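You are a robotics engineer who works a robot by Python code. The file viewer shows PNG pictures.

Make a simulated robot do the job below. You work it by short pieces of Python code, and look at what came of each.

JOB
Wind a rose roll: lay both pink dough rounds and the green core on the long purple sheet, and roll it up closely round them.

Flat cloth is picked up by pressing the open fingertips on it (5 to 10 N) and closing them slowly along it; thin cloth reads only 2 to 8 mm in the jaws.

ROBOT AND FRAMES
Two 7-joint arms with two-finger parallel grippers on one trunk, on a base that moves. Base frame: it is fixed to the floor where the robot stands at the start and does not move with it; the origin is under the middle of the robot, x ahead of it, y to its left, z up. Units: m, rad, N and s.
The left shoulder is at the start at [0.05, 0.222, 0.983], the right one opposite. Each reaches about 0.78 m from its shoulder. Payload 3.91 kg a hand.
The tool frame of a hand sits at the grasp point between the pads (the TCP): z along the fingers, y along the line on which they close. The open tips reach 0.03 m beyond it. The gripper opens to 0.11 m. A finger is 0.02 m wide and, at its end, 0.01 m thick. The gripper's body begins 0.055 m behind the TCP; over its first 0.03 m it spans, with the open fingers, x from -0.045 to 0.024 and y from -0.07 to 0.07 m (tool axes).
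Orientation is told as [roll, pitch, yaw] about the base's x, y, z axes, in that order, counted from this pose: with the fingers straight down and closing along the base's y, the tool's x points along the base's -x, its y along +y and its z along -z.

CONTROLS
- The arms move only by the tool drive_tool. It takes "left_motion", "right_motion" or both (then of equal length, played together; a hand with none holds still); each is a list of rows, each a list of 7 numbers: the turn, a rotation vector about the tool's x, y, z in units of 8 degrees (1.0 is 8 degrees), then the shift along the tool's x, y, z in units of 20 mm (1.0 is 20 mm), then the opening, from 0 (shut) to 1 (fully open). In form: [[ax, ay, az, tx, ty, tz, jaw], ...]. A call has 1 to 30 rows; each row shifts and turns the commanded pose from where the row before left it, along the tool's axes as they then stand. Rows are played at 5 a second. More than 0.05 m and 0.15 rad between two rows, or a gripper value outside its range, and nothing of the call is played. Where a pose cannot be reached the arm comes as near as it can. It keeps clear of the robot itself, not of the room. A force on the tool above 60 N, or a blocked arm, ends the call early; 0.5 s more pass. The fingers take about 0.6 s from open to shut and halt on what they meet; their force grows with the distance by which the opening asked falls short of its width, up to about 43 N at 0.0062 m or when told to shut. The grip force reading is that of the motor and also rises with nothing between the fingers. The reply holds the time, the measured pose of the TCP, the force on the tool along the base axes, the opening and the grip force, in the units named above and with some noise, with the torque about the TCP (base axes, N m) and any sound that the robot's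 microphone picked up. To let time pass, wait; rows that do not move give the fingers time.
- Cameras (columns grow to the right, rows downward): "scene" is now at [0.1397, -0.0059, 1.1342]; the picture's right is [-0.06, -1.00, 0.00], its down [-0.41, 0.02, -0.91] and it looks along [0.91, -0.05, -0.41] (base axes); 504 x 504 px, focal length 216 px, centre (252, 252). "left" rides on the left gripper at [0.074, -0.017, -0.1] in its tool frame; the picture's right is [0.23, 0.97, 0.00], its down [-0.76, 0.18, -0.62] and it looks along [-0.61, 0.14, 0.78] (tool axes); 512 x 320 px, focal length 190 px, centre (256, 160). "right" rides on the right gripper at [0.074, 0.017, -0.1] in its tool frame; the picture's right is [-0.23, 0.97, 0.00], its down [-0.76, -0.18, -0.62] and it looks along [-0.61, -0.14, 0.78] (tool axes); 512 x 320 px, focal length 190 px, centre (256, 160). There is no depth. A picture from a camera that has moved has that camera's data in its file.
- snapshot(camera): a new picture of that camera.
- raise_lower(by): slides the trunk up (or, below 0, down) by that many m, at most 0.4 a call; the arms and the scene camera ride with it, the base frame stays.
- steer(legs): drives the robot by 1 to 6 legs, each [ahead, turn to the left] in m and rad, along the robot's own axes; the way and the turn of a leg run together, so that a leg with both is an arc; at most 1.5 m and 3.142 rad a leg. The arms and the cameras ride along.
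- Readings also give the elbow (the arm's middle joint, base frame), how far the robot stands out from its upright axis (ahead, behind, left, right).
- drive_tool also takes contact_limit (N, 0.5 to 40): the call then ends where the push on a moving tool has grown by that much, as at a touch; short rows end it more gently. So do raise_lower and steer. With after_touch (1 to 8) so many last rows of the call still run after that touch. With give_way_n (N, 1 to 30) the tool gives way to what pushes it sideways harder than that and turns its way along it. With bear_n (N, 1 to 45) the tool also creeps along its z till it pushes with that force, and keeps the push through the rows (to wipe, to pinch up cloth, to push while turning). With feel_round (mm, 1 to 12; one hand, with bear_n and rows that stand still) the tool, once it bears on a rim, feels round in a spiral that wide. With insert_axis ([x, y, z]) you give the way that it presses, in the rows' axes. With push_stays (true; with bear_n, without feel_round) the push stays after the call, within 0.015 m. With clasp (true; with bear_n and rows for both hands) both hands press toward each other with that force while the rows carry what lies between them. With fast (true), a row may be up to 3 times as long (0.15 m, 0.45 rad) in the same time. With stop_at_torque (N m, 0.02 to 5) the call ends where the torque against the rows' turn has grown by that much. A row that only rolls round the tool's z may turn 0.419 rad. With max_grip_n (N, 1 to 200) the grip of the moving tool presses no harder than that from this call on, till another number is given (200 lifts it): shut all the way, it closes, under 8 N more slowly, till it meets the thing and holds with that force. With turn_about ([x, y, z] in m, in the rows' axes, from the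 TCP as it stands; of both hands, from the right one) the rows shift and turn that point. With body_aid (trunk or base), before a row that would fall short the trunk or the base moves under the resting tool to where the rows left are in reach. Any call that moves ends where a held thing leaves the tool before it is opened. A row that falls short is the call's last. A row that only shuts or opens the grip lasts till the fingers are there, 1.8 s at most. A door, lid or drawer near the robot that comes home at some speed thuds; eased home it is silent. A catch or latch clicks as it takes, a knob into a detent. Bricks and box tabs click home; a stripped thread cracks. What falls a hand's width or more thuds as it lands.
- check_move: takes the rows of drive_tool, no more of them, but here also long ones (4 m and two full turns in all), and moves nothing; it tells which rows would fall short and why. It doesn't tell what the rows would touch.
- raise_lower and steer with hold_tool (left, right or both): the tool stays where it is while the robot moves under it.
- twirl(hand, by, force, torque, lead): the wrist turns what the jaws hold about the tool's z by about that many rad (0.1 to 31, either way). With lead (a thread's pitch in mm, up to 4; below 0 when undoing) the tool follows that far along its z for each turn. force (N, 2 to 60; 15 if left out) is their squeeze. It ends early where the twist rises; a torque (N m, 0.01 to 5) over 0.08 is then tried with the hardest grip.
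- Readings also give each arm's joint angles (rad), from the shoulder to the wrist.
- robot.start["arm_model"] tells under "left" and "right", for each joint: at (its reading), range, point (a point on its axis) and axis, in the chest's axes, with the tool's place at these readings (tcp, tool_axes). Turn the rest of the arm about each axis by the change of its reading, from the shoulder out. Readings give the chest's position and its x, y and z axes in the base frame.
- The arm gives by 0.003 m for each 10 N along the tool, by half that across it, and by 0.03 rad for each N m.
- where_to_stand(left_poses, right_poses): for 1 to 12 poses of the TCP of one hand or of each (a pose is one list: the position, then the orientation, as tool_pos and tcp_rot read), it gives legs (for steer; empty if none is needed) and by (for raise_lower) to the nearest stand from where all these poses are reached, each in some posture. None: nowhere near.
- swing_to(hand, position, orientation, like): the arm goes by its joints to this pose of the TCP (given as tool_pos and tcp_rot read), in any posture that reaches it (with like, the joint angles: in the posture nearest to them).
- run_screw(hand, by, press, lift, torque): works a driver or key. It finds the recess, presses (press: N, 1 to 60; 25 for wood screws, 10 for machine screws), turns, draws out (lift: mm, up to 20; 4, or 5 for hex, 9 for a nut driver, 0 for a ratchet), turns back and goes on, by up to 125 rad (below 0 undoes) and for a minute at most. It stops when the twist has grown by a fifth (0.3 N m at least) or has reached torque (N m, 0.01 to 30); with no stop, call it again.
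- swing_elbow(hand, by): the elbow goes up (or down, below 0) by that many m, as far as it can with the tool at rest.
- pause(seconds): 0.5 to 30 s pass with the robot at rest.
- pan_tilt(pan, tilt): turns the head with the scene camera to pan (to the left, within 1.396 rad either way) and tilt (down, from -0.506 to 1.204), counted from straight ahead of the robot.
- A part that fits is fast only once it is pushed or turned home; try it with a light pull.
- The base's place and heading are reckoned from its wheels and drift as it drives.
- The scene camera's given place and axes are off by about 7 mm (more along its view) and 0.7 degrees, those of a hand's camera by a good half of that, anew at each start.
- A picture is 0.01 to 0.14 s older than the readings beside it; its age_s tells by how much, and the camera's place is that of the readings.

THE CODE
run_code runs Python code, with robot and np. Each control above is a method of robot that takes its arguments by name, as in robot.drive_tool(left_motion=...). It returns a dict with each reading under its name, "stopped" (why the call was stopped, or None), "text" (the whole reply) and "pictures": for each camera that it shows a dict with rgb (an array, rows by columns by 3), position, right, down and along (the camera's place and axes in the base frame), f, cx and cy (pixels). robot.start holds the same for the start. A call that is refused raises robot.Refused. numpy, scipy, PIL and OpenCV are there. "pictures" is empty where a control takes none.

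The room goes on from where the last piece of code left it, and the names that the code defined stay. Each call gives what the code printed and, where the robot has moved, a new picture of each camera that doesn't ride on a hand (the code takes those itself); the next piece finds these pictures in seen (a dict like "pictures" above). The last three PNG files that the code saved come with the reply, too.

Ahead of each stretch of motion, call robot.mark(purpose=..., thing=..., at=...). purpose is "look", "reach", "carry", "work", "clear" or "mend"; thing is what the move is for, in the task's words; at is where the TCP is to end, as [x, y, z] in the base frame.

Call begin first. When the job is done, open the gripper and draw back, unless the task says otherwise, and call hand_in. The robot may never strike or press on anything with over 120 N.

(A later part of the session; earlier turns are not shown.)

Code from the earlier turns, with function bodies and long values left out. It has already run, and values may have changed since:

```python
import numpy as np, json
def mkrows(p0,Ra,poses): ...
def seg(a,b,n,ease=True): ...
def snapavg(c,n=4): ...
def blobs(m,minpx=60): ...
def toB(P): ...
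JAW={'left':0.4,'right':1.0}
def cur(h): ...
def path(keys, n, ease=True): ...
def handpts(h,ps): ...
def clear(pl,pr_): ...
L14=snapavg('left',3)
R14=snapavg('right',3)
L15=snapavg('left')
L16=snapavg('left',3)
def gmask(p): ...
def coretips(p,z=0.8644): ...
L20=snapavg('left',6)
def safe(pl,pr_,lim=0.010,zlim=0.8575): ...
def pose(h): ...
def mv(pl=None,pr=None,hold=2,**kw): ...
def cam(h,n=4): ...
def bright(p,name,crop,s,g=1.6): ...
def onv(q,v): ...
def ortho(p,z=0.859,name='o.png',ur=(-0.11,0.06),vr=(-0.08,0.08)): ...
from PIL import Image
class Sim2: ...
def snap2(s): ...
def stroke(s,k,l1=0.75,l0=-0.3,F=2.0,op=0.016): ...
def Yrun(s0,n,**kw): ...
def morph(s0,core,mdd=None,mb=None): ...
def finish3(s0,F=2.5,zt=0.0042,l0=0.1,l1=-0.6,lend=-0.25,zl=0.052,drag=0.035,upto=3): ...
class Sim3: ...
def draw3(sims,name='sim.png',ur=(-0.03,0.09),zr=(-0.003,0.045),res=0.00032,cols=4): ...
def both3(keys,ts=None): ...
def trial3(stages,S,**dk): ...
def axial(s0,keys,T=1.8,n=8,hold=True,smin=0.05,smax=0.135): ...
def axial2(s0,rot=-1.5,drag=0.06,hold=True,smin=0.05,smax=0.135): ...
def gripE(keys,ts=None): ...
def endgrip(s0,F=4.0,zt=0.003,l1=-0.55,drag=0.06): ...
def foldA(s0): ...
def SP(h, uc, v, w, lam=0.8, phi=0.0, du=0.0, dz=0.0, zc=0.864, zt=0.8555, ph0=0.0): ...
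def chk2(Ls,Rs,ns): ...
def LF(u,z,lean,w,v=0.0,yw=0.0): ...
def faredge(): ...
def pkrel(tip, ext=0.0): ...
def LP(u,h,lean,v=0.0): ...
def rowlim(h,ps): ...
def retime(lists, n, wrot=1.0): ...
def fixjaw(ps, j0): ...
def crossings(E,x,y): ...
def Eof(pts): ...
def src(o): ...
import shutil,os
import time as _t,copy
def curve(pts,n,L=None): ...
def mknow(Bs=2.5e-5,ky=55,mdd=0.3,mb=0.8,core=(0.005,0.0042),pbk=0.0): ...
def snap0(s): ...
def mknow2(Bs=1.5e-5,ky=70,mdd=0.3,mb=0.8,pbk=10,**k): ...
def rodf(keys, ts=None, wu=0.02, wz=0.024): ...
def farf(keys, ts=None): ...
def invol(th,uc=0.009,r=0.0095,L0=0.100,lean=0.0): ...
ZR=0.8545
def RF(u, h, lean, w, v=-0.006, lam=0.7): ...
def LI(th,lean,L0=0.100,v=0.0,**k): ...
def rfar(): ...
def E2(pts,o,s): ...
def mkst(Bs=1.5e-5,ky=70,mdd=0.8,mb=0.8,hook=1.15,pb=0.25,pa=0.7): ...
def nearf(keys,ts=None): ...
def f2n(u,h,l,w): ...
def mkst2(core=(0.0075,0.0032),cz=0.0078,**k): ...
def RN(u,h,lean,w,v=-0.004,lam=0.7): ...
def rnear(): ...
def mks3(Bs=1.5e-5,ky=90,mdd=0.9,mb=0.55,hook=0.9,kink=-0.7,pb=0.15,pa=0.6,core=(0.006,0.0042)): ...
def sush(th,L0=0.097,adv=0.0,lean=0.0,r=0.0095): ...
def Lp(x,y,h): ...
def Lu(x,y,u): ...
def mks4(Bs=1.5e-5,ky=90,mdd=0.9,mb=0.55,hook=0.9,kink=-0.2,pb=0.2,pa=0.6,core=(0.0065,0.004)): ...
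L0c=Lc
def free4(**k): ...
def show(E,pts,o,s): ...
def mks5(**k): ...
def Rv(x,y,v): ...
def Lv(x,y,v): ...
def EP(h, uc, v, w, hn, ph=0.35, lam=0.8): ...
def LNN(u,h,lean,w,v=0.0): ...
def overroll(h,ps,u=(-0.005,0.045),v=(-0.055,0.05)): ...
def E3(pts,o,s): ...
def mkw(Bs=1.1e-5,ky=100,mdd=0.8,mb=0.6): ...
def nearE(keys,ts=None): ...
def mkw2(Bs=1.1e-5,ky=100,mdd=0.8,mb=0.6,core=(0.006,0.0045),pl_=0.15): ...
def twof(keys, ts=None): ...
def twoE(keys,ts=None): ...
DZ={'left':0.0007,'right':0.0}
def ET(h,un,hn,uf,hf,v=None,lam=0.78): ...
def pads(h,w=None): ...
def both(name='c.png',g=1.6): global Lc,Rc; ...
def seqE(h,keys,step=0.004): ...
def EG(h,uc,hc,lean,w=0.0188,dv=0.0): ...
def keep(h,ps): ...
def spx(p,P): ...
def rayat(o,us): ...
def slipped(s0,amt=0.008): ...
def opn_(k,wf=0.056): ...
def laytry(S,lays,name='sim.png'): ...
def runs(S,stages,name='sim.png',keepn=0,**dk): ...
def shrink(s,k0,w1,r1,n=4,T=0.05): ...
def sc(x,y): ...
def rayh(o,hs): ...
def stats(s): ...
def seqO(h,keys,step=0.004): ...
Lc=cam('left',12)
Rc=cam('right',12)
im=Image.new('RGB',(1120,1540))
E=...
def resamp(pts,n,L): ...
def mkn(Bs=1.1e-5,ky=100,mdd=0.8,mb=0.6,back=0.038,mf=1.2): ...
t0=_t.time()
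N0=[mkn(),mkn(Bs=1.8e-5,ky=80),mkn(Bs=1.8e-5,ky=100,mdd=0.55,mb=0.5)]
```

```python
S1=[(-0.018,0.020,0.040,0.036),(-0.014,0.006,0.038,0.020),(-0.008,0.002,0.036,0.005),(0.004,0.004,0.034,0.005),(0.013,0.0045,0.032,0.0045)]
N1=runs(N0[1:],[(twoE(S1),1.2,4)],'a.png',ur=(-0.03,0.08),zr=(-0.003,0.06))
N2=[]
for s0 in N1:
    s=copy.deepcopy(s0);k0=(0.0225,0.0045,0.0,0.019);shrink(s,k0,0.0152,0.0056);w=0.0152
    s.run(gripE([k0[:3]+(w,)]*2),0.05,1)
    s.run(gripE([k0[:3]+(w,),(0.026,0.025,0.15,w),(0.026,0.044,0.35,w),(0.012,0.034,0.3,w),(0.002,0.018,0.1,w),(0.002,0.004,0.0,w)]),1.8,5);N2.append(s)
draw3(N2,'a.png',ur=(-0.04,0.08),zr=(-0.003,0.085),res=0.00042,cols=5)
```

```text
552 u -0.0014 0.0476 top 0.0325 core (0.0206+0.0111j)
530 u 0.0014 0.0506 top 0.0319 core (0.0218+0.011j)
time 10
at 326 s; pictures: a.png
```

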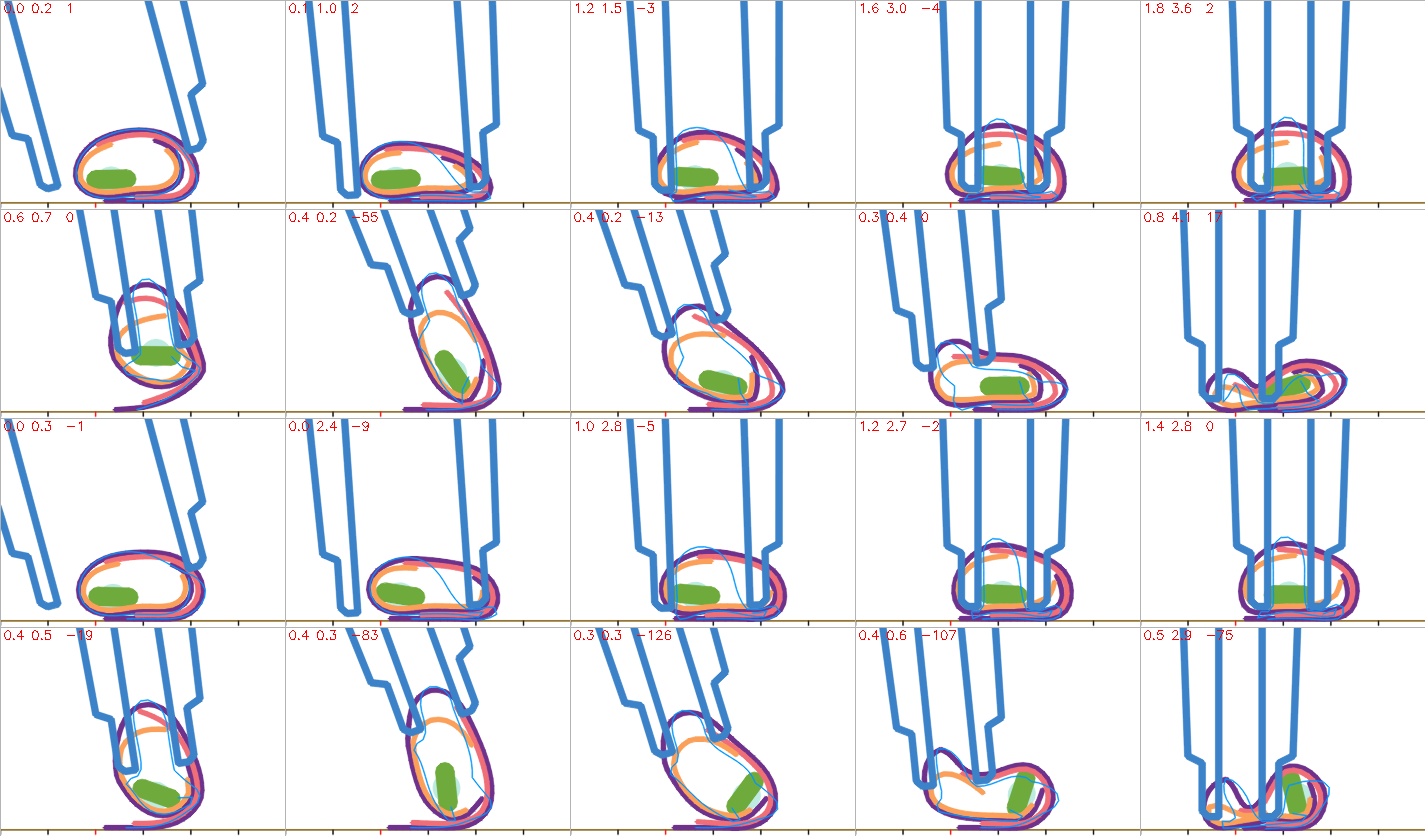

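```python
def full1(s0,S1,k0,flip):
    s=copy.deepcopy(s0);s.snaps=[];s.run(twoE(S1),1.1,3);shrink(s,k0,0.0152,0.0056);w=0.0152
    s.run(gripE([k0[:3]+(w,)]*2),0.05,1);s.run(gripE([k0[:3]+(w,)]+[f+(w,) for f in flip]),1.9,6);return s
S1=[(-0.022,0.012,0.048,0.008),(-0.020,0.004,0.038,0.005),(-0.016,0.0015,0.028,0.0045),(-0.004,0.003,0.025,0.0045),(0.004,0.0035,0.023,0.0045)]
k0=(0.0135,0.004,0.05,0.019)
flip=[(0.016,0.025,0.15),(0.018,0.043,0.35),(0.004,0.034,0.3),(-0.006,0.018,0.1),(-0.007,0.004,0.0)]
t0=_t.time();N2=[full1(s0,S1,k0,flip) for s0 in N0[1:]]
draw3(N2,'a.png',ur=(-0.045,0.075),zr=(-0.003,0.085),res=0.00042,cols=5);print(_t.time()-t0)
```

```text
43.64710831642151
at 326 s; pictures: a.png
```

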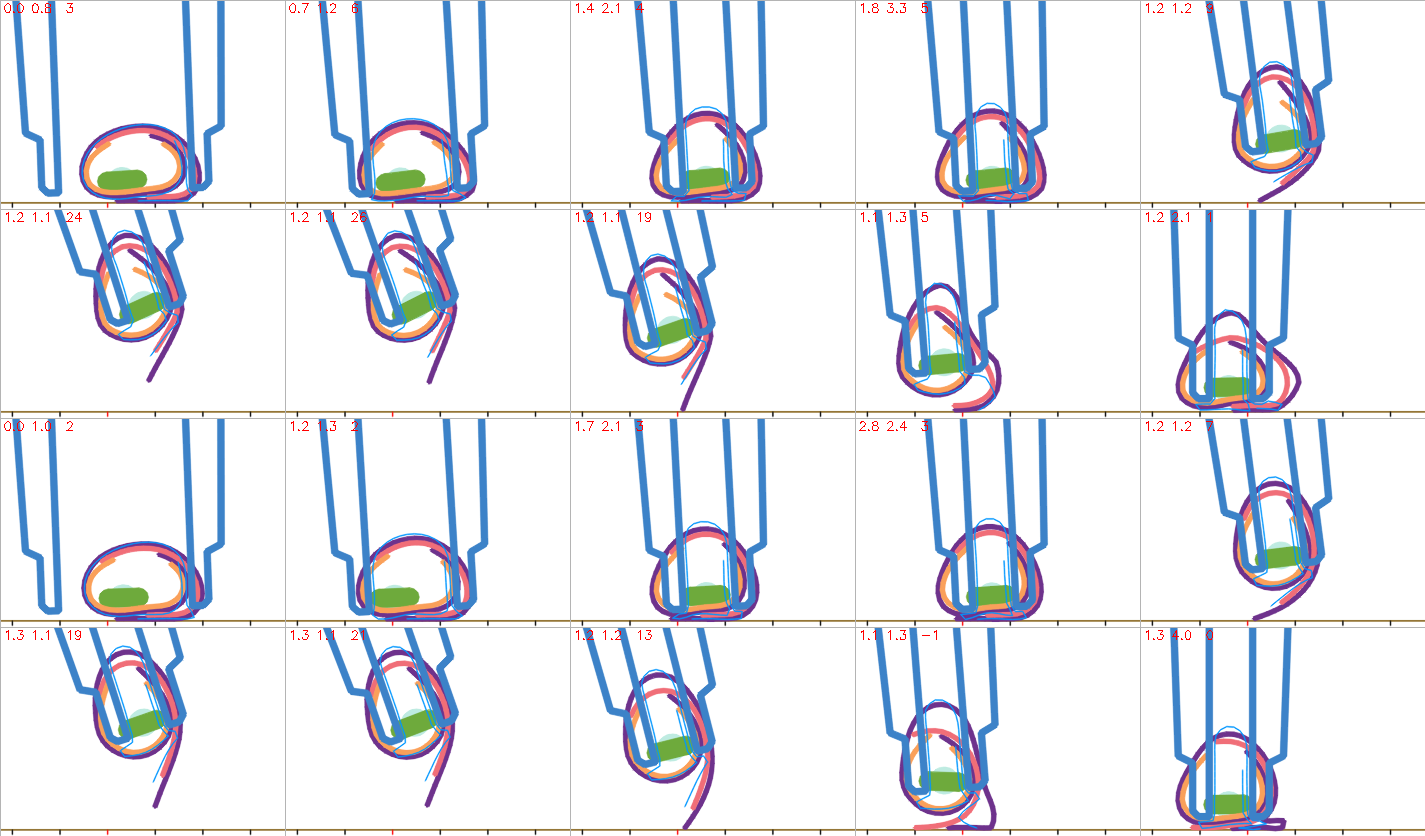

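```python
def perim(s):
    z=s.X[s.id==0]@[1,1j];L=np.r_[0,np.cumsum(abs(np.diff(z)))];f=np.linspace(L[20],L[-1],400);zz=np.interp(f,L,z.real)+1j*np.interp(f,L,z.imag)
    return round(float(f[np.argmin(abs(zz-z[0]))]),4)
def tryE(S,seqs,name='a.png',cols=5,**dk):
    out=[];t0=_t.time()
    for s0 in S:
        for seq in seqs:
            s=copy.deepcopy(s0);s.snaps=[]
            for keys,T,n in seq: s.run(twoE(keys) if keys else (lambda x:[]),T,n)
            out.append(s);st=stats(s);print('perim',perim(s),'turns',st[0],'w',float(st[1]),'top',float(st[2]),'rmax',float(st[3]),'tip',st[5],'core',s.cz[0].round(4))
    d=dict(ur=(-0.035,0.07),zr=(-0.003,0.047),res=0.00036,cols=cols);d.update(dk);draw3(out,name,**d);print('time',round(_t.time()-t0));return out
print([perim(s) for s in N0])
A1=[(-0.012,0.004,0.050,0.002),(-0.010,0.003,0.034,0.002),(-0.008,0.003,0.020,0.002)]
A1o=[A1[-1],(-0.022,0.008,0.024,0.003),(-0.026,0.010,0.046,0.004)]
A2=[(0.0,0.034,0.052,0.006),(0.004,0.022,0.040,0.003),(0.002,0.0205,0.022,0.002)]
A2o=[A2[-1],(-0.012,0.028,0.024,0.003),(-0.024,0.028,0.046,0.004)]
R_=tryE(N0[1:],[[(A1,0.9,2),(A1o,0.8,2),(None,0.4,1)],[(A2,0.9,2),(A2o,0.8,2),(None,0.4,1)]])
```

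```text
[0.1317, 0.1317, 0.1324]
perim 0.1317 turns 520 w 0.0488 top 0.0327 rmax 0.0332 tip [-0.007   0.0008] core (-0.0044+0.0094j)
perim 0.1317 turns 509 w 0.0506 top 0.0311 rmax 0.0363 tip [-0.0071  0.0009] core (-0.0047+0.0095j)
perim 0.1311 turns 526 w 0.0485 top 0.0333 rmax 0.0335 tip [-0.0073  0.0009] core (-0.0027+0.0097j)
perim 0.1324 turns 511 w 0.0502 top 0.0323 rmax 0.0363 tip [-0.0093  0.0009] core (-0.0052+0.0102j)
time 39
at 326 s; pictures: a.png
```

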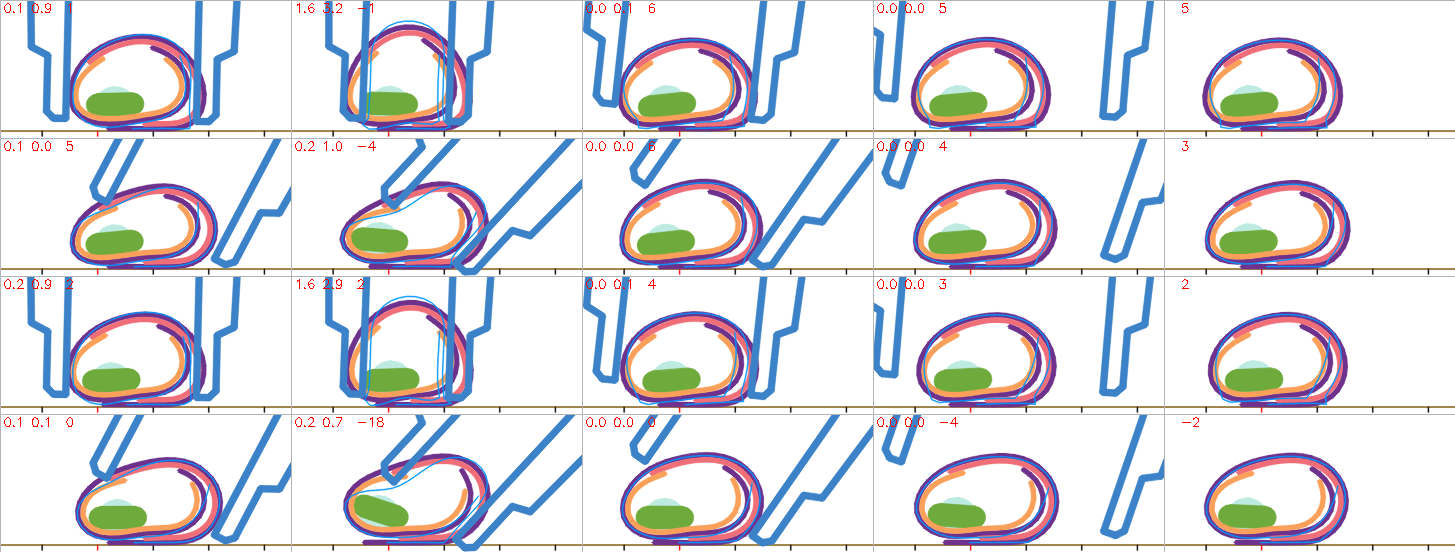

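```python
print(sorted(os.listdir('.')))
pics=[(k,v) for k,v in list(globals().items()) if isinstance(v,dict) and 'rgb' in v]
for k,v in list(globals().items()):
    if isinstance(v,dict) and 'pictures' in v and isinstance(v['pictures'],dict):
        for c_,p in v['pictures'].items(): pics.append((k+'.'+c_,p))
    elif isinstance(v,(dict,)) and 'rgb' not in v:
        for c_,p in v.items():
            if isinstance(p,dict) and 'rgb' in p: pics.append((k+'.'+str(c_),p))
res_=[]
for k,p in pics:
    try: res_.append((k,int((gmask(p)>0.5).sum()),np.array(p['rgb']).shape[0]))
    except Exception as e: pass
print(res_)
```

```text
['.link', '.mark', '.new', '.shown', 'a.png', 'b.png', 'c.png', 'd.png', 'e.png', 'l2.png', 'now.json', 'o.png', 'pics', 'printed.txt', 'r2.png', 's.png', 'sim.png', 'simA.png', 'simB.png']
[('ps', 308, 504), ('L1', 1024, 320), ('R1', 738, 320), ('L2', 1019, 320), ('L3', 1038, 320), ('L4', 1049, 320), ('R4', 741, 320), ('L4b', 1006, 320), ('Lmid', 1049, 320), ('Smid', 903, 504), ('L5', 1054, 320), ('L6', 969, 320), ('S6', 930, 504), ('L7', 904, 320), ('S7', 938, 504), ('L7b', 482, 320), ('La', 1000, 320), ('L8', 1030, 320), ('S8', 919, 504), ('L8b', 1022, 320), ('L9', 1054, 320), ('S9', 921, 504), ('R10', 2755, 320), ('S10', 932, 504), ('S11', 974, 504), ('R12', 1775, 320), ('L12', 3805, 320), ('L13', 1060, 320), ('R13', 1552, 320), ('S13', 660, 504), ('L14', 2801, 320), ('R14', 1783, 320), ('L15', 3541, 320), ('L16', 1068, 320), ('R16', 257, 320), ('L17', 1024, 320), ('R17', 311, 320), ('L18', 1066, 320), ('R18', 226, 320), ('L19', 1021, 320), ('R19', 333, 320), ('L20', 1096, 320), ('R20', 278, 320), ('Lc', 916, 320), ('Rc', 968, 320), ('S', 633, 504), ('L0c', 1517, 320), ('S_', 673, 504), ('seen.scene', 666, 504), ('L.left', 1579, 320), ('R.right',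 2111, 320)]
at 326 s; pictures: none, as the robot has not moved
```

```python
def gcrop(p,s=5,m=18):
    mk=gmask(p)>0.5;bl=[b for b in blobs(mk,60)];yy,xx=np.nonzero(np.any(bl,axis=0))
    a=np.array(p['rgb'],float)[max(0,yy.min()-m):yy.max()+m,max(0,xx.min()-m):xx.max()+m]
    im=Image.fromarray(np.clip(a*1.6,0,255).astype(np.uint8));k=min(420/im.width,560/im.height);return im.resize((int(im.width*k),int(im.height*k)),Image.BICUBIC)
im=Image.new('RGB',(1290,1130))
for i,p in enumerate([L0c,L15,L14,R14,L16,L20]):
    try: im.paste(gcrop(p),((i%3)*430,(i//3)*565))
    except Exception as e: print(i,e)
im.save('a.png')
```

```text
at 326 s; pictures: a.png
```

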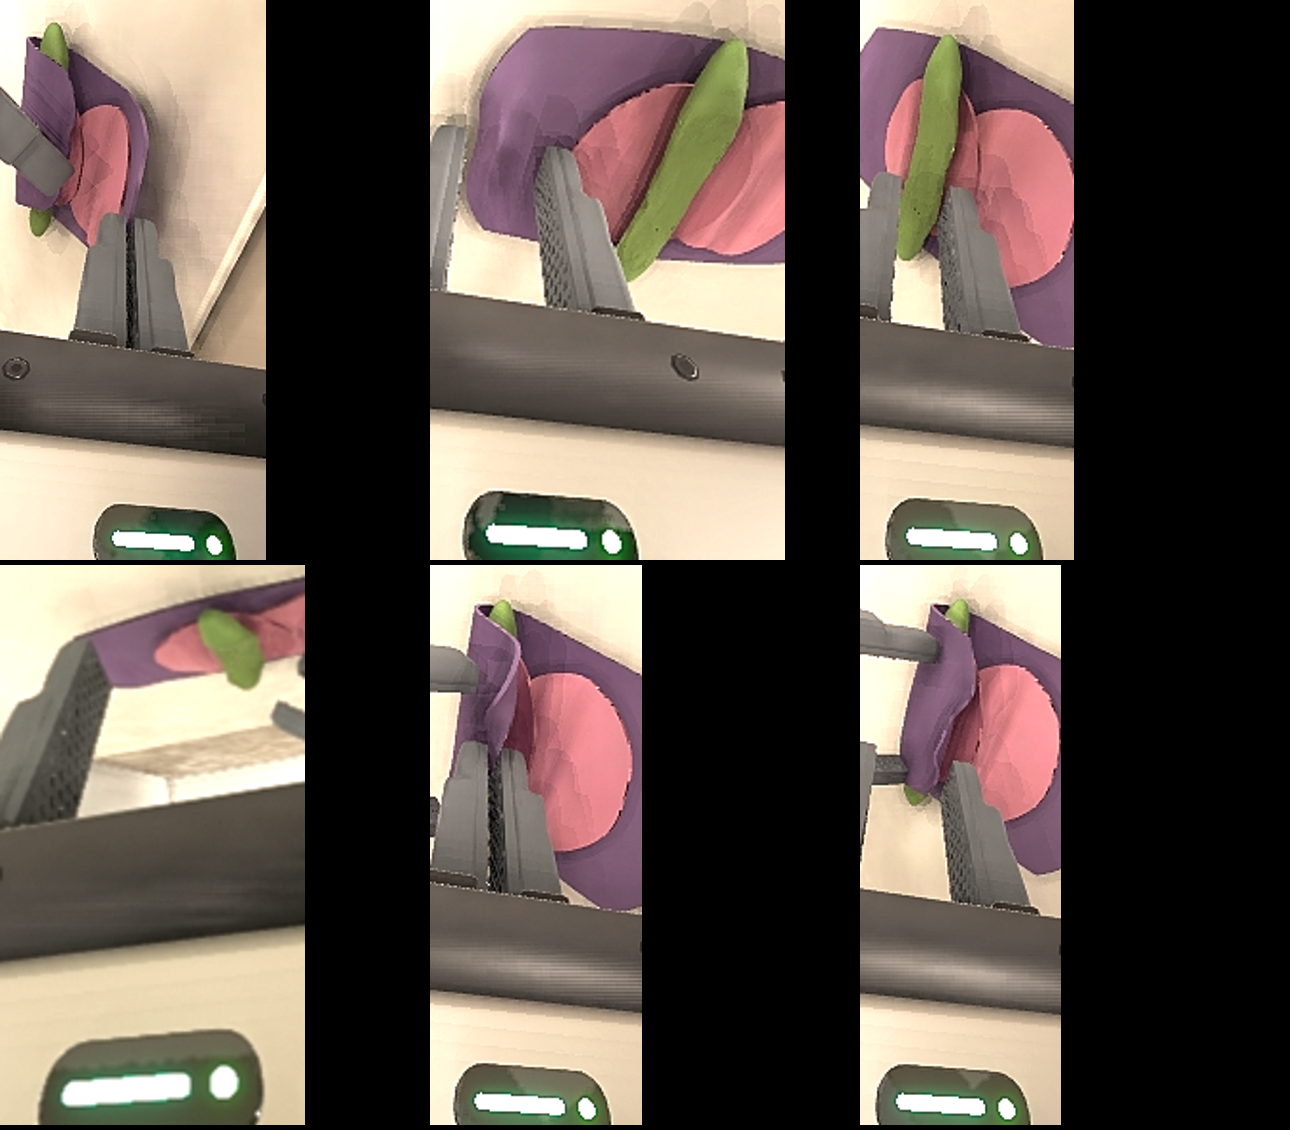

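```python
def nudge(s,du,T=0.8,n=40,snap=2):
    u0=s.cz[1].real
    for k in range(1,n+1):
        s.cz[1]=u0+du*k/n+1j*s.cz[1].imag;s.cv[1]=du/T+1j*s.cv[1].imag
        s.run(lambda x:[],T/n,1 if k%(n//snap)==0 else 0)
out=[];t0=_t.time()
for s0 in N0:
    s=copy.deepcopy(s0);s.snaps=s.snaps[-1:];a=stats(s);nudge(s,0.011);s.run(lambda x:[],0.6,1);b=stats(s);nudge(s,0.008,0.6,30,1);s.run(lambda x:[],0.6,1);out.append(s)
    for st in (a,b,stats(s)): print('turns',st[0],'w',float(st[1]),'top',float(st[2]),'rmax',float(st[3]),'mean',float(st[4]))
draw3(out,'a.png',ur=(-0.025,0.075),zr=(-0.003,0.04),res=0.0004,cols=6);print(_t.time()-t0)
```

```text
turns 493 w 0.0529 top 0.0279 rmax 0.04 mean 0.0226
turns 523 w 0.0532 top 0.0272 rmax 0.0372 mean 0.0207
turns 521 w 0.056 top 0.027 rmax 0.0353 mean 0.0199
turns 515 w 0.0498 top 0.0323 rmax 0.0351 mean 0.0216
turns 534 w 0.05 top 0.0333 rmax 0.0337 mean 0.0207
turns 519 w 0.0558 top 0.0318 rmax 0.0307 mean 0.0197
turns 513 w 0.0499 top 0.0329 rmax 0.0361 mean 0.022
turns 526 w 0.0501 top 0.0331 rmax 0.0347 mean 0.021
turns 522 w 0.0557 top 0.0343 rmax 0.0331 mean 0.0206
30.874863147735596
at 326 s; pictures: a.png
```

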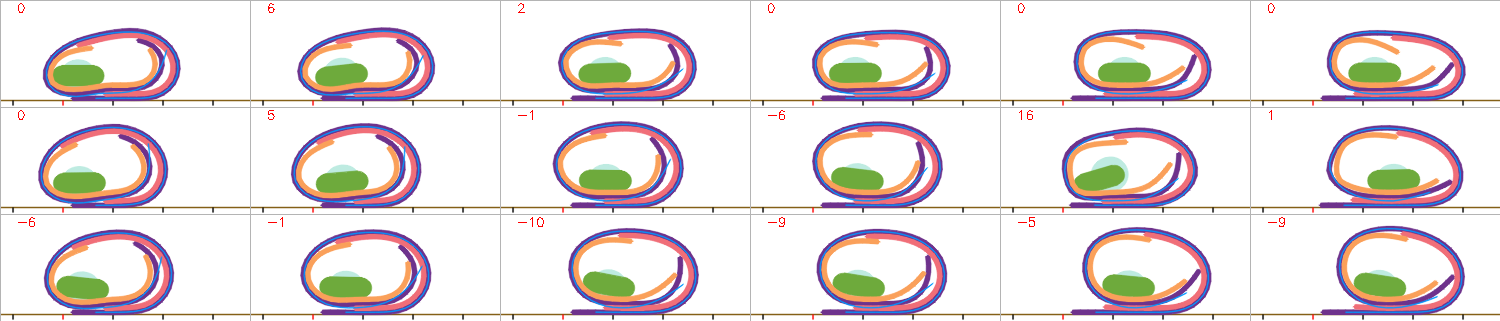

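```python
def taco(s0):
    s=copy.deepcopy(s0);s.snaps=[];s.par['mf']=1.4;c=s.cz[1].real
    K_=[(c-0.024,0.020,c+0.014,0.042),(c-0.022,0.006,c+0.013,0.022),(c-0.017,0.002,c+0.012,0.0085),(c-0.0095,0.0035,c+0.0095,0.0068)]
    s.run(twoE(K_),1.0,2);k0=(c,0.0052,0.17,0.0193);shrink(s,k0,0.0145,0.0056);s.run(gripE([k0[:3]+(0.0145,)]*2),0.05,1);return s,c
t0=_t.time();TC=[taco(s0) for s0 in N0[1:]];out=[]
for s0,c in TC:
    for mvs in ([(0.0,0.012,0.5),(0.012,0.014,0.75),(0.03,0.013,0.75),(0.032,0.0085,0.7)],[(0.0,0.020,0.4),(0.012,0.024,0.75),(0.035,0.018,0.8),(0.045,0.009,0.75)]):
        s=copy.deepcopy(s0);w=0.0145;ks_=[(c,0.0052,0.17,w)]+[(c+a,b,l,w) for a,b,l in mvs];s.run(gripE(ks_),1.5,5)
        u,h,l,_=ks_[-1];s.run(gripE([ks_[-1],(u,h+0.008,l-0.1,0.035),(u,h+0.02,l-0.3,0.06)]),0.6,1);s.run(lambda x:[],0.5,1);out.append(s)
        st=stats(s);print('perim',perim(s),'turns',st[0],'w',float(st[1]),'top',float(st[2]),'rmax',float(st[3]),'tip',st[5])
draw3(out,'a.png',ur=(-0.025,0.105),zr=(-0.003,0.055),res=0.00044,cols=5);print(_t.time()-t0)
```

```text
perim 0.1317 turns 516 w 0.0497 top 0.0324 rmax 0.035 tip [0.004  0.0009]
perim 0.1317 turns 516 w 0.0497 top 0.0324 rmax 0.035 tip [0.004  0.0009]
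perim 0.1321 turns 516 w 0.0498 top 0.0327 rmax 0.0357 tip [0.004  0.0009]
perim 0.1321 turns 516 w 0.0498 top 0.0327 rmax 0.0357 tip [0.004  0.0009]
43.24105787277222
at 326 s; pictures: a.png
```

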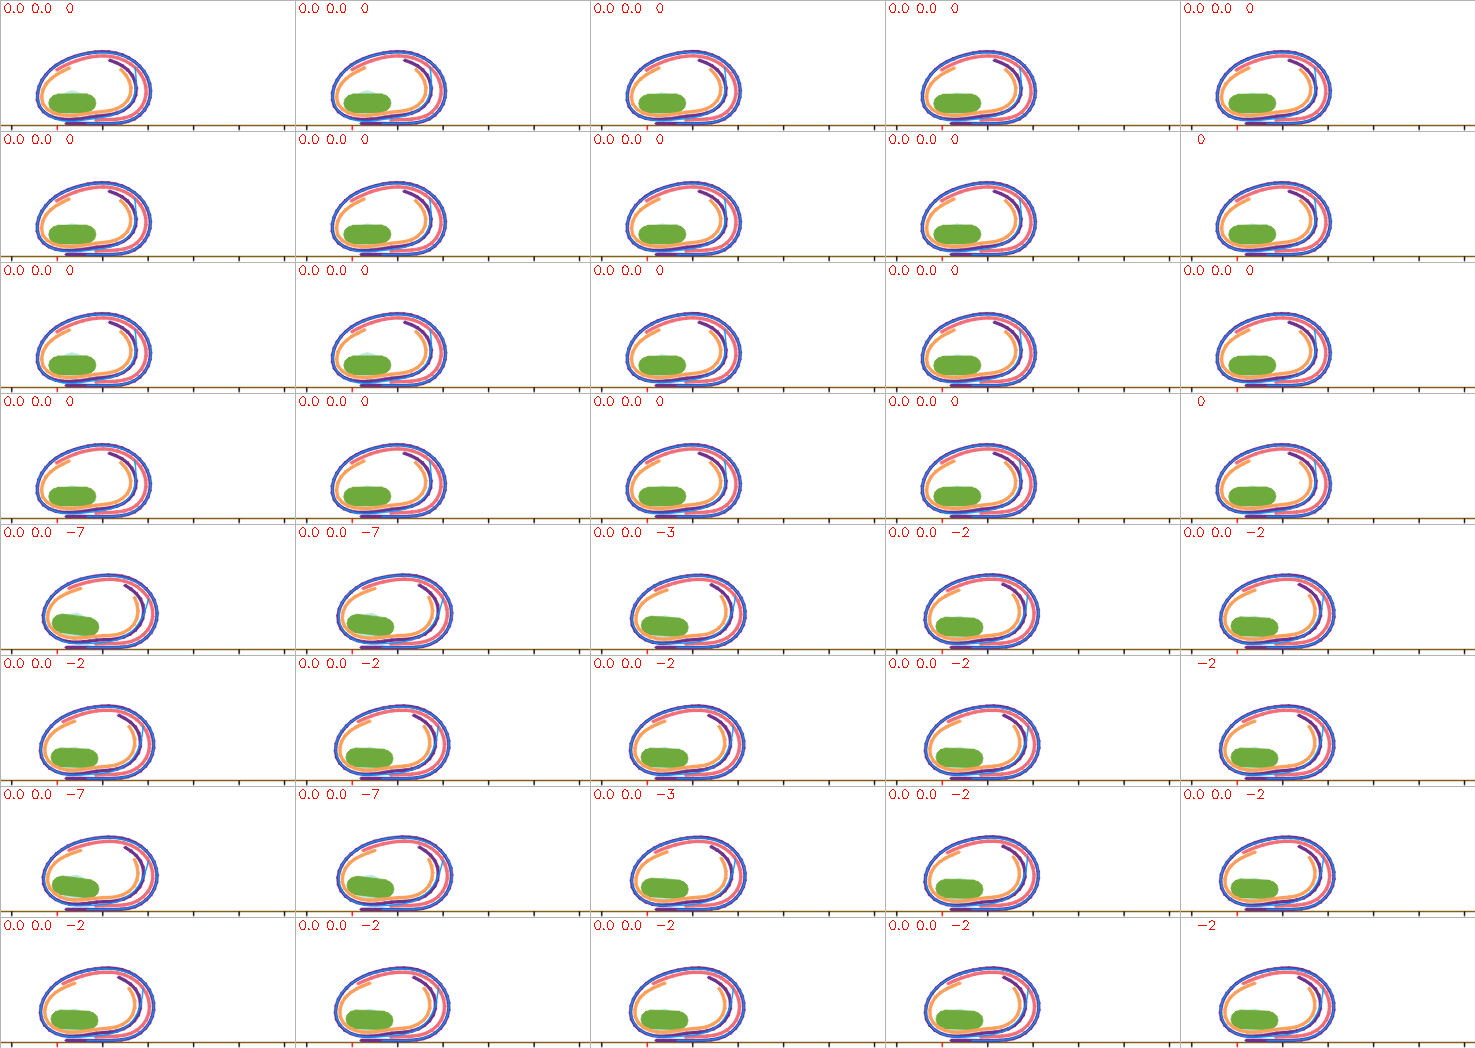

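```python
def taco(s0):
    s=copy.deepcopy(s0);s.snaps=[];s.par['mf']=1.4;c=s.cz[1].real-s.OFF
    K_=[(c-0.024,0.020,c+0.014,0.042),(c-0.022,0.006,c+0.013,0.022),(c-0.017,0.002,c+0.012,0.0085),(c-0.0095,0.0035,c+0.0095,0.0068)]
    s.run(twoE(K_),1.0,2);k0=(c,0.0052,0.17,0.0193);shrink(s,k0,0.0145,0.0056);s.run(gripE([k0[:3]+(0.0145,)]*2),0.05,1);return s,c
def drags(TC,variants,name='a.png'):
    out=[];t0=_t.time()
    for s0,c in TC:
        for mvs in variants:
            s=copy.deepcopy(s0);w=0.0145;ks_=[(c,0.0052,0.17,w)]+[(c+a,b,l,w) for a,b,l in mvs];s.run(gripE(ks_),1.5,5)
            u,h,l,_=ks_[-1];s.run(gripE([ks_[-1],(u,h+0.008,l-0.1,0.035),(u,h+0.02,l-0.3,0.06)]),0.6,1);s.run(lambda x:[],0.5,1);out.append(s)
            st=stats(s);print('perim',perim(s),'turns',st[0],'w',float(st[1]),'top',float(st[2]),'rmax',float(st[3]),'tip',st[5])
    draw3(out,name,ur=(-0.025,0.105),zr=(-0.003,0.055),res=0.00044,cols=5);print(_t.time()-t0);return out
TC=[taco(s0) for s0 in N0[1:]]
R_=drags(TC,([(0.0,0.012,0.5),(0.012,0.014,0.75),(0.03,0.013,0.75),(0.032,0.0085,0.7)],[(0.0,0.020,0.4),(0.012,0.024,0.75),(0.035,0.018,0.8),(0.045,0.009,0.75)]))
```

```text
perim 0.131 turns 508 w 0.056 top 0.0222 rmax 0.0343 tip [0.0338 0.0008]
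perim 0.1297 turns 491 w 0.0521 top 0.0264 rmax 0.0376 tip [0.0024 0.0009]
perim 0.1313 turns 496 w 0.056 top 0.0228 rmax 0.0385 tip [0.0373 0.0008]
perim 0.1344 turns 560 w 0.0536 top 0.0314 rmax 0.0345 tip [0.0097 0.0009]
45.123576641082764
at 326 s; pictures: a.png
```

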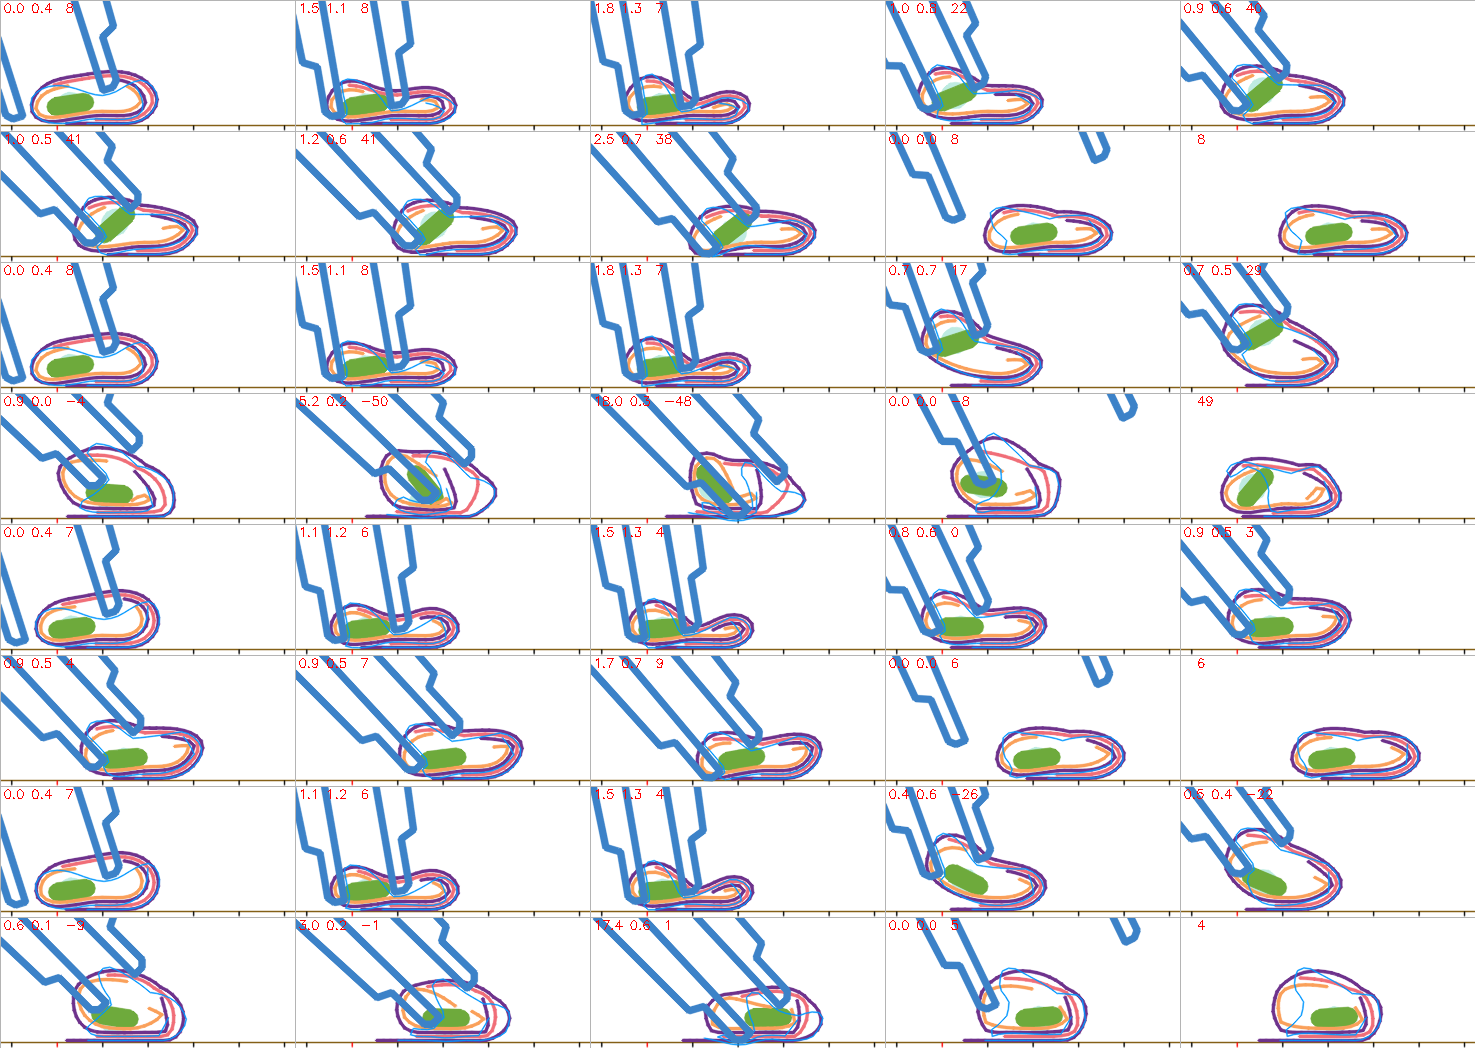

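```python
Wd=JAW['left']*0.11
def EN(h,un,hn,v,lam=0.6,lean=0.0): return ET(h,un,hn,un+Wd*np.cos(lean),hn+Wd*np.sin(lean),v=v,lam=lam)
P_={'left':keep('left',path([cur('left'),EN('left',-0.018,0.015,0.058,0.7,-0.12),EN('left',-0.017,0.006,0.066,0.62,-0.02),EN('left',-0.010,0.002,0.0665,0.6,0.02)],8)),
    'right':keep('right',path([cur('right'),EN('right',-0.019,0.015,-0.062,0.7,-0.12),EN('right',-0.017,0.006,-0.0725,0.62,-0.02),EN('right',-0.006,0.002,-0.073,0.6,0.02)],8))}
pl,pr_=P_['left'],P_['right']
print(rowlim('left',pl),rowlim('right',pr_))
for h in P_:
    print(h,[(toB(p+Rm@np.array([0.01,s_*Wd/2,0.03]))-[0,0,ZR]).round(4).tolist() for p,Rm,j in P_[h][1::2] for s_ in ((1,) if h=='left' else (-1,))])
safe(pl,pr_,0.02,0.8545)
robot.mark(purpose='reach',thing='green core: its tips, to seat it in the middle of the roll',at=[float(x) for x in pr_[-1][0]])
r=mv(pl,pr_,2)
print(pads('left'),pads('right'))
Lc=cam('left',10);Rc=cam('right',10)
ortho(Lc,ZR+0.012,'a.png',ur=(-0.04,0.06),vr=(-0.08,0.08));ortho(Rc,ZR+0.012,'b.png',ur=(-0.04,0.06),vr=(-0.08,0.08))
both(g=2.0);print(coretips(Lc),coretips(Rc))
```

```text
(np.float64(0.061), np.float64(0.0046)) (np.float64(0.065), np.float64(0.0053))
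left [[-0.0166, 0.0355, 0.0326], [-0.0166, 0.0446, 0.0268], [-0.0168, 0.0505, 0.0178], [-0.0102, 0.0508, 0.0134]]
right [[-0.0169, -0.039, 0.0313], [-0.0176, -0.0501, 0.0253], [-0.0162, -0.0572, 0.0163], [-0.0062, -0.0573, 0.0127]]
clearance 0.0647 lowest 0.8557 every row is in reach
t 328.0 stopped None
left residual [ 0.0006 -0.0001  0.0016]
left F [ 0.36 -0.03  0.05] w 0.0607
right residual [ 0.0007  0.0004 -0.0007]
right F [0.46 0.09 0.07] w 0.0606
pad edge [-0.0097  0.0591  0.8628] tipL [0.0207 0.0591 0.8634] tipR [ 0.0247 -0.0655  0.862 ]
[[-0.0098, 0.0665, 0.0025], [0.0514, 0.0665, 0.0037]] [[-0.0058, -0.0729, 0.0018], [0.0554, -0.0729, 0.003]]
[array([0.002 , 0.0622])] [array([ 0.0061, -0.0651])]
at 328 s; pictures: scene, a.png, b.png, c.png
```

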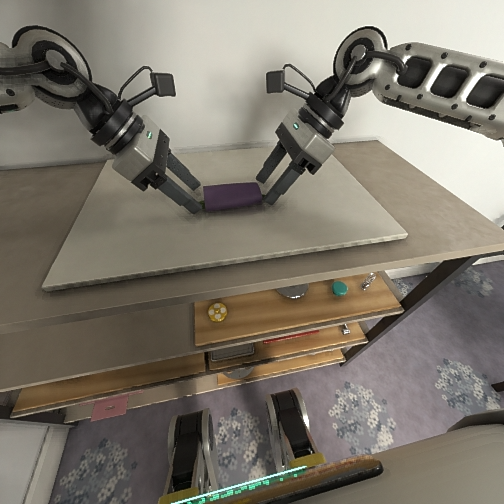

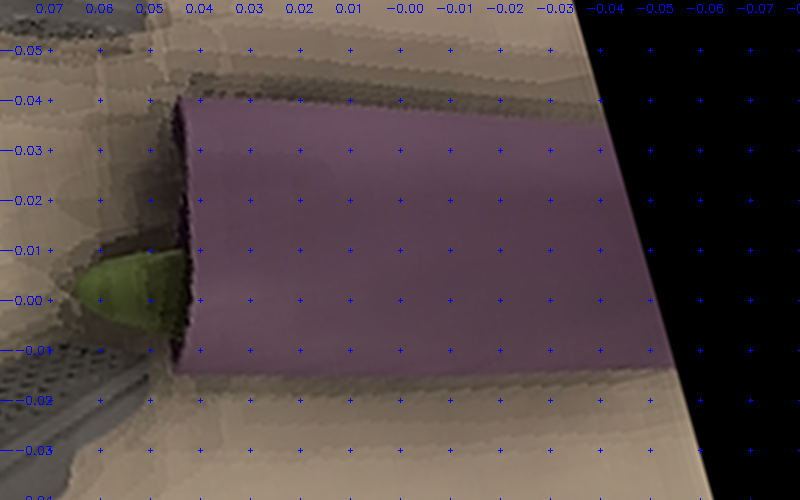

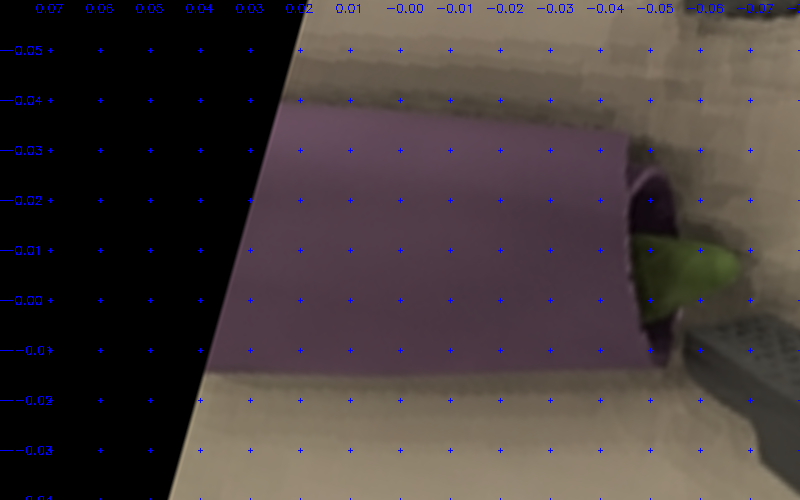

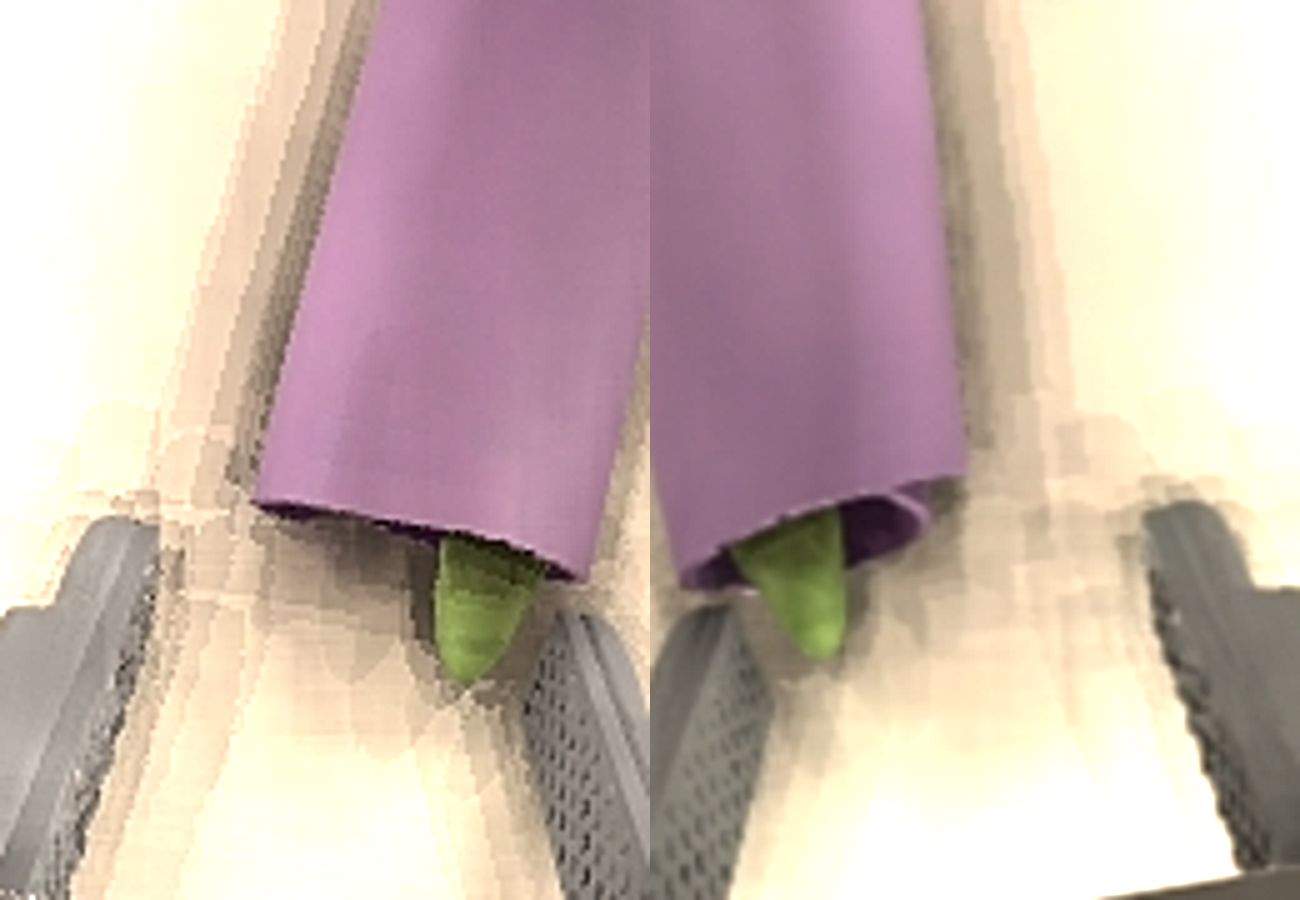

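```python
P_={'left':keep('left',path([cur('left'),EN('left',-0.004,0.002,0.0665,0.6,0.02),EN('left',0.006,0.002,0.063,0.6,0.02)],7)),
    'right':keep('right',path([cur('right'),EN('right',0.001,0.002,-0.073,0.6,0.02),EN('right',0.0075,0.002,-0.0705,0.6,0.02)],7))}
pl,pr_=P_['left'],P_['right']
print(rowlim('left',pl),rowlim('right',pr_));safe(pl,pr_,0.02,0.8545)
robot.mark(purpose='mend',thing='green core: ease its tips back and in, to the middle of the roll',at=[float(x) for x in pr_[-1][0]])
r=mv(pl,pr_,2)
print(pads('left'),pads('right'))
Lc=cam('left',10);Rc=cam('right',10)
ortho(Lc,ZR+0.012,'a.png',ur=(-0.04,0.06),vr=(-0.08,0.08));ortho(Rc,ZR+0.012,'b.png',ur=(-0.04,0.06),vr=(-0.08,0.08))
print(coretips(Lc),coretips(Rc))
S_=snapavg('scene',16);bright(S_,'s.png',(182,165,278,228),13,2.0)
```

```text
(np.float64(0.001), np.float64(0.003)) (np.float64(0.001), np.float64(0.0024))
clearance 0.0914 lowest 0.8556 every row is in reach
t 329.9 stopped None
left residual [-0.001  -0.0001 -0.0003]
left F [0.1  0.28 0.36] w 0.0607
right residual [ 0.0018  0.     -0.    ]
right F [0.35 0.12 0.27] w 0.0606
pad edge [0.0058 0.0556 0.8622] tipL [0.0361 0.0556 0.8628] tipR [ 0.0385 -0.0631  0.8622]
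[[0.0057, 0.063, 0.0019], [0.0668, 0.063, 0.0031]] [[0.008, -0.0705, 0.002], [0.0692, -0.0705, 0.0032]]
[array([0.0132, 0.0583]), array([0.0005, 0.0452])] [array([ 0.0132, -0.0619])]
at 330 s; pictures: scene, a.png, b.png, s.png
```

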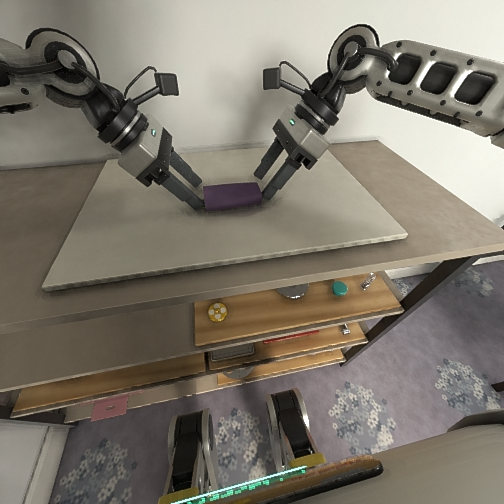

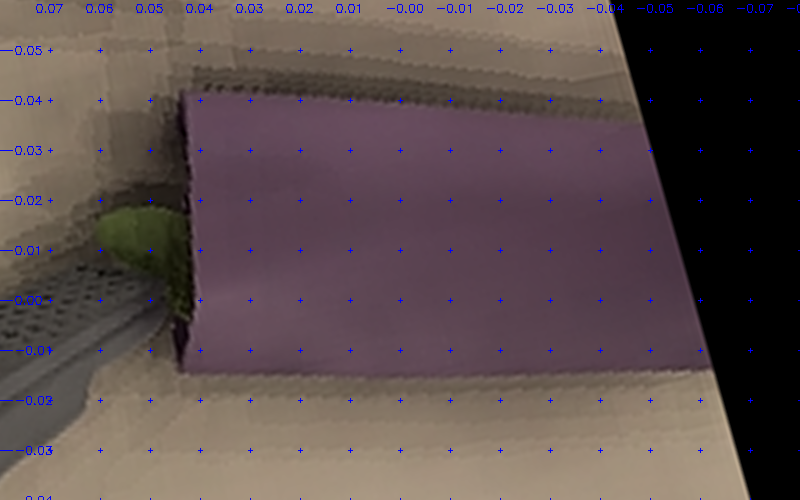

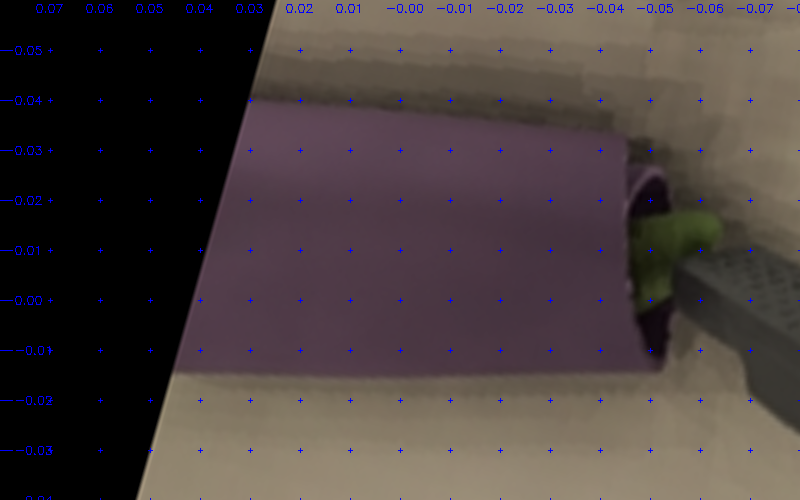

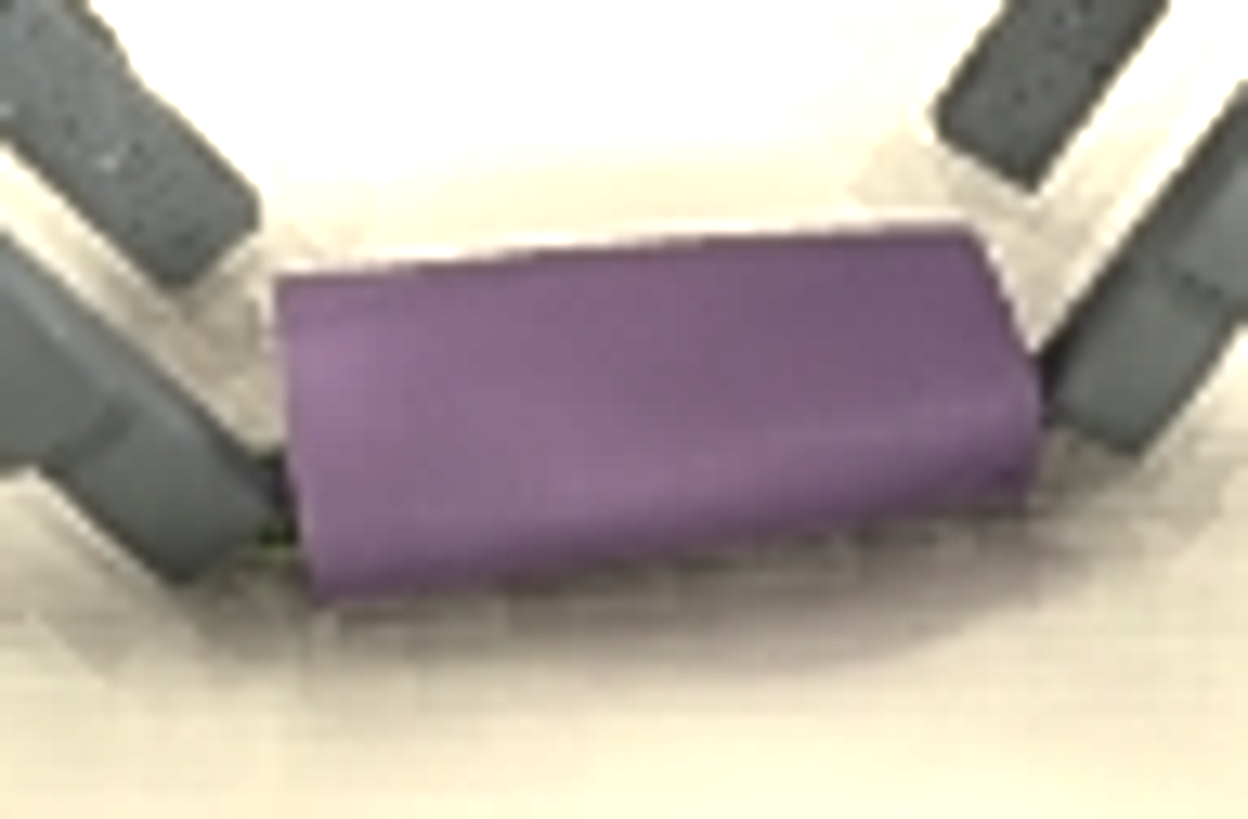

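```python
bright(Lc,'l.png',(245,90,320,150),13,2.2);bright(Rc,'r.png',(195,85,270,145),13,2.2)
im=Image.new('RGB',(975,1560));im.paste(Image.open('l.png'),(0,0));im.paste(Image.open('r.png'),(0,780));os.remove('l.png');os.remove('r.png');im.save('c.png')
def EC(h,uc,hc,v,lam,w=0.0):
    p,Rm,j=SP(h,uc,v,w,lam=lam,zt=ZR+DZ[h]+hc,ph0=0.0);return (p,Rm,j)
for lam in (0.9,1.0,1.1):
    a,b=EC('left',0.012,0.002,0.055,lam),EC('right',0.012,0.002,-0.06,lam)
    pl=seg(cur('left'),a,6);pr_=seg(cur('right'),b,6)
    hp=handpts('left',a);body=hp[np.linalg.norm(hp-a[0],axis=1)>0.055]
    print(lam,clear(a,b),'body low',(body[:,2].min()-ZR).round(4),robot.check_move(left_motion=mkrows(*pose('left'),pl),right_motion=mkrows(*pose('right'),pr_))['text'][:120])
```

```text
0.9 (0.0914, array([ 0.002, -0.048,  0.871]), 0.8557) body low 0.0304 every row is in reach
1.0 (0.0945, array([ 0.007, -0.05 ,  0.872]), 0.8557) body low 0.021 every row is in reach
1.1 (0.0978, array([ 0.012, -0.051,  0.873]), 0.8556) body low 0.0114 every row is in reach
at 330 s; pictures: scene, c.png
```

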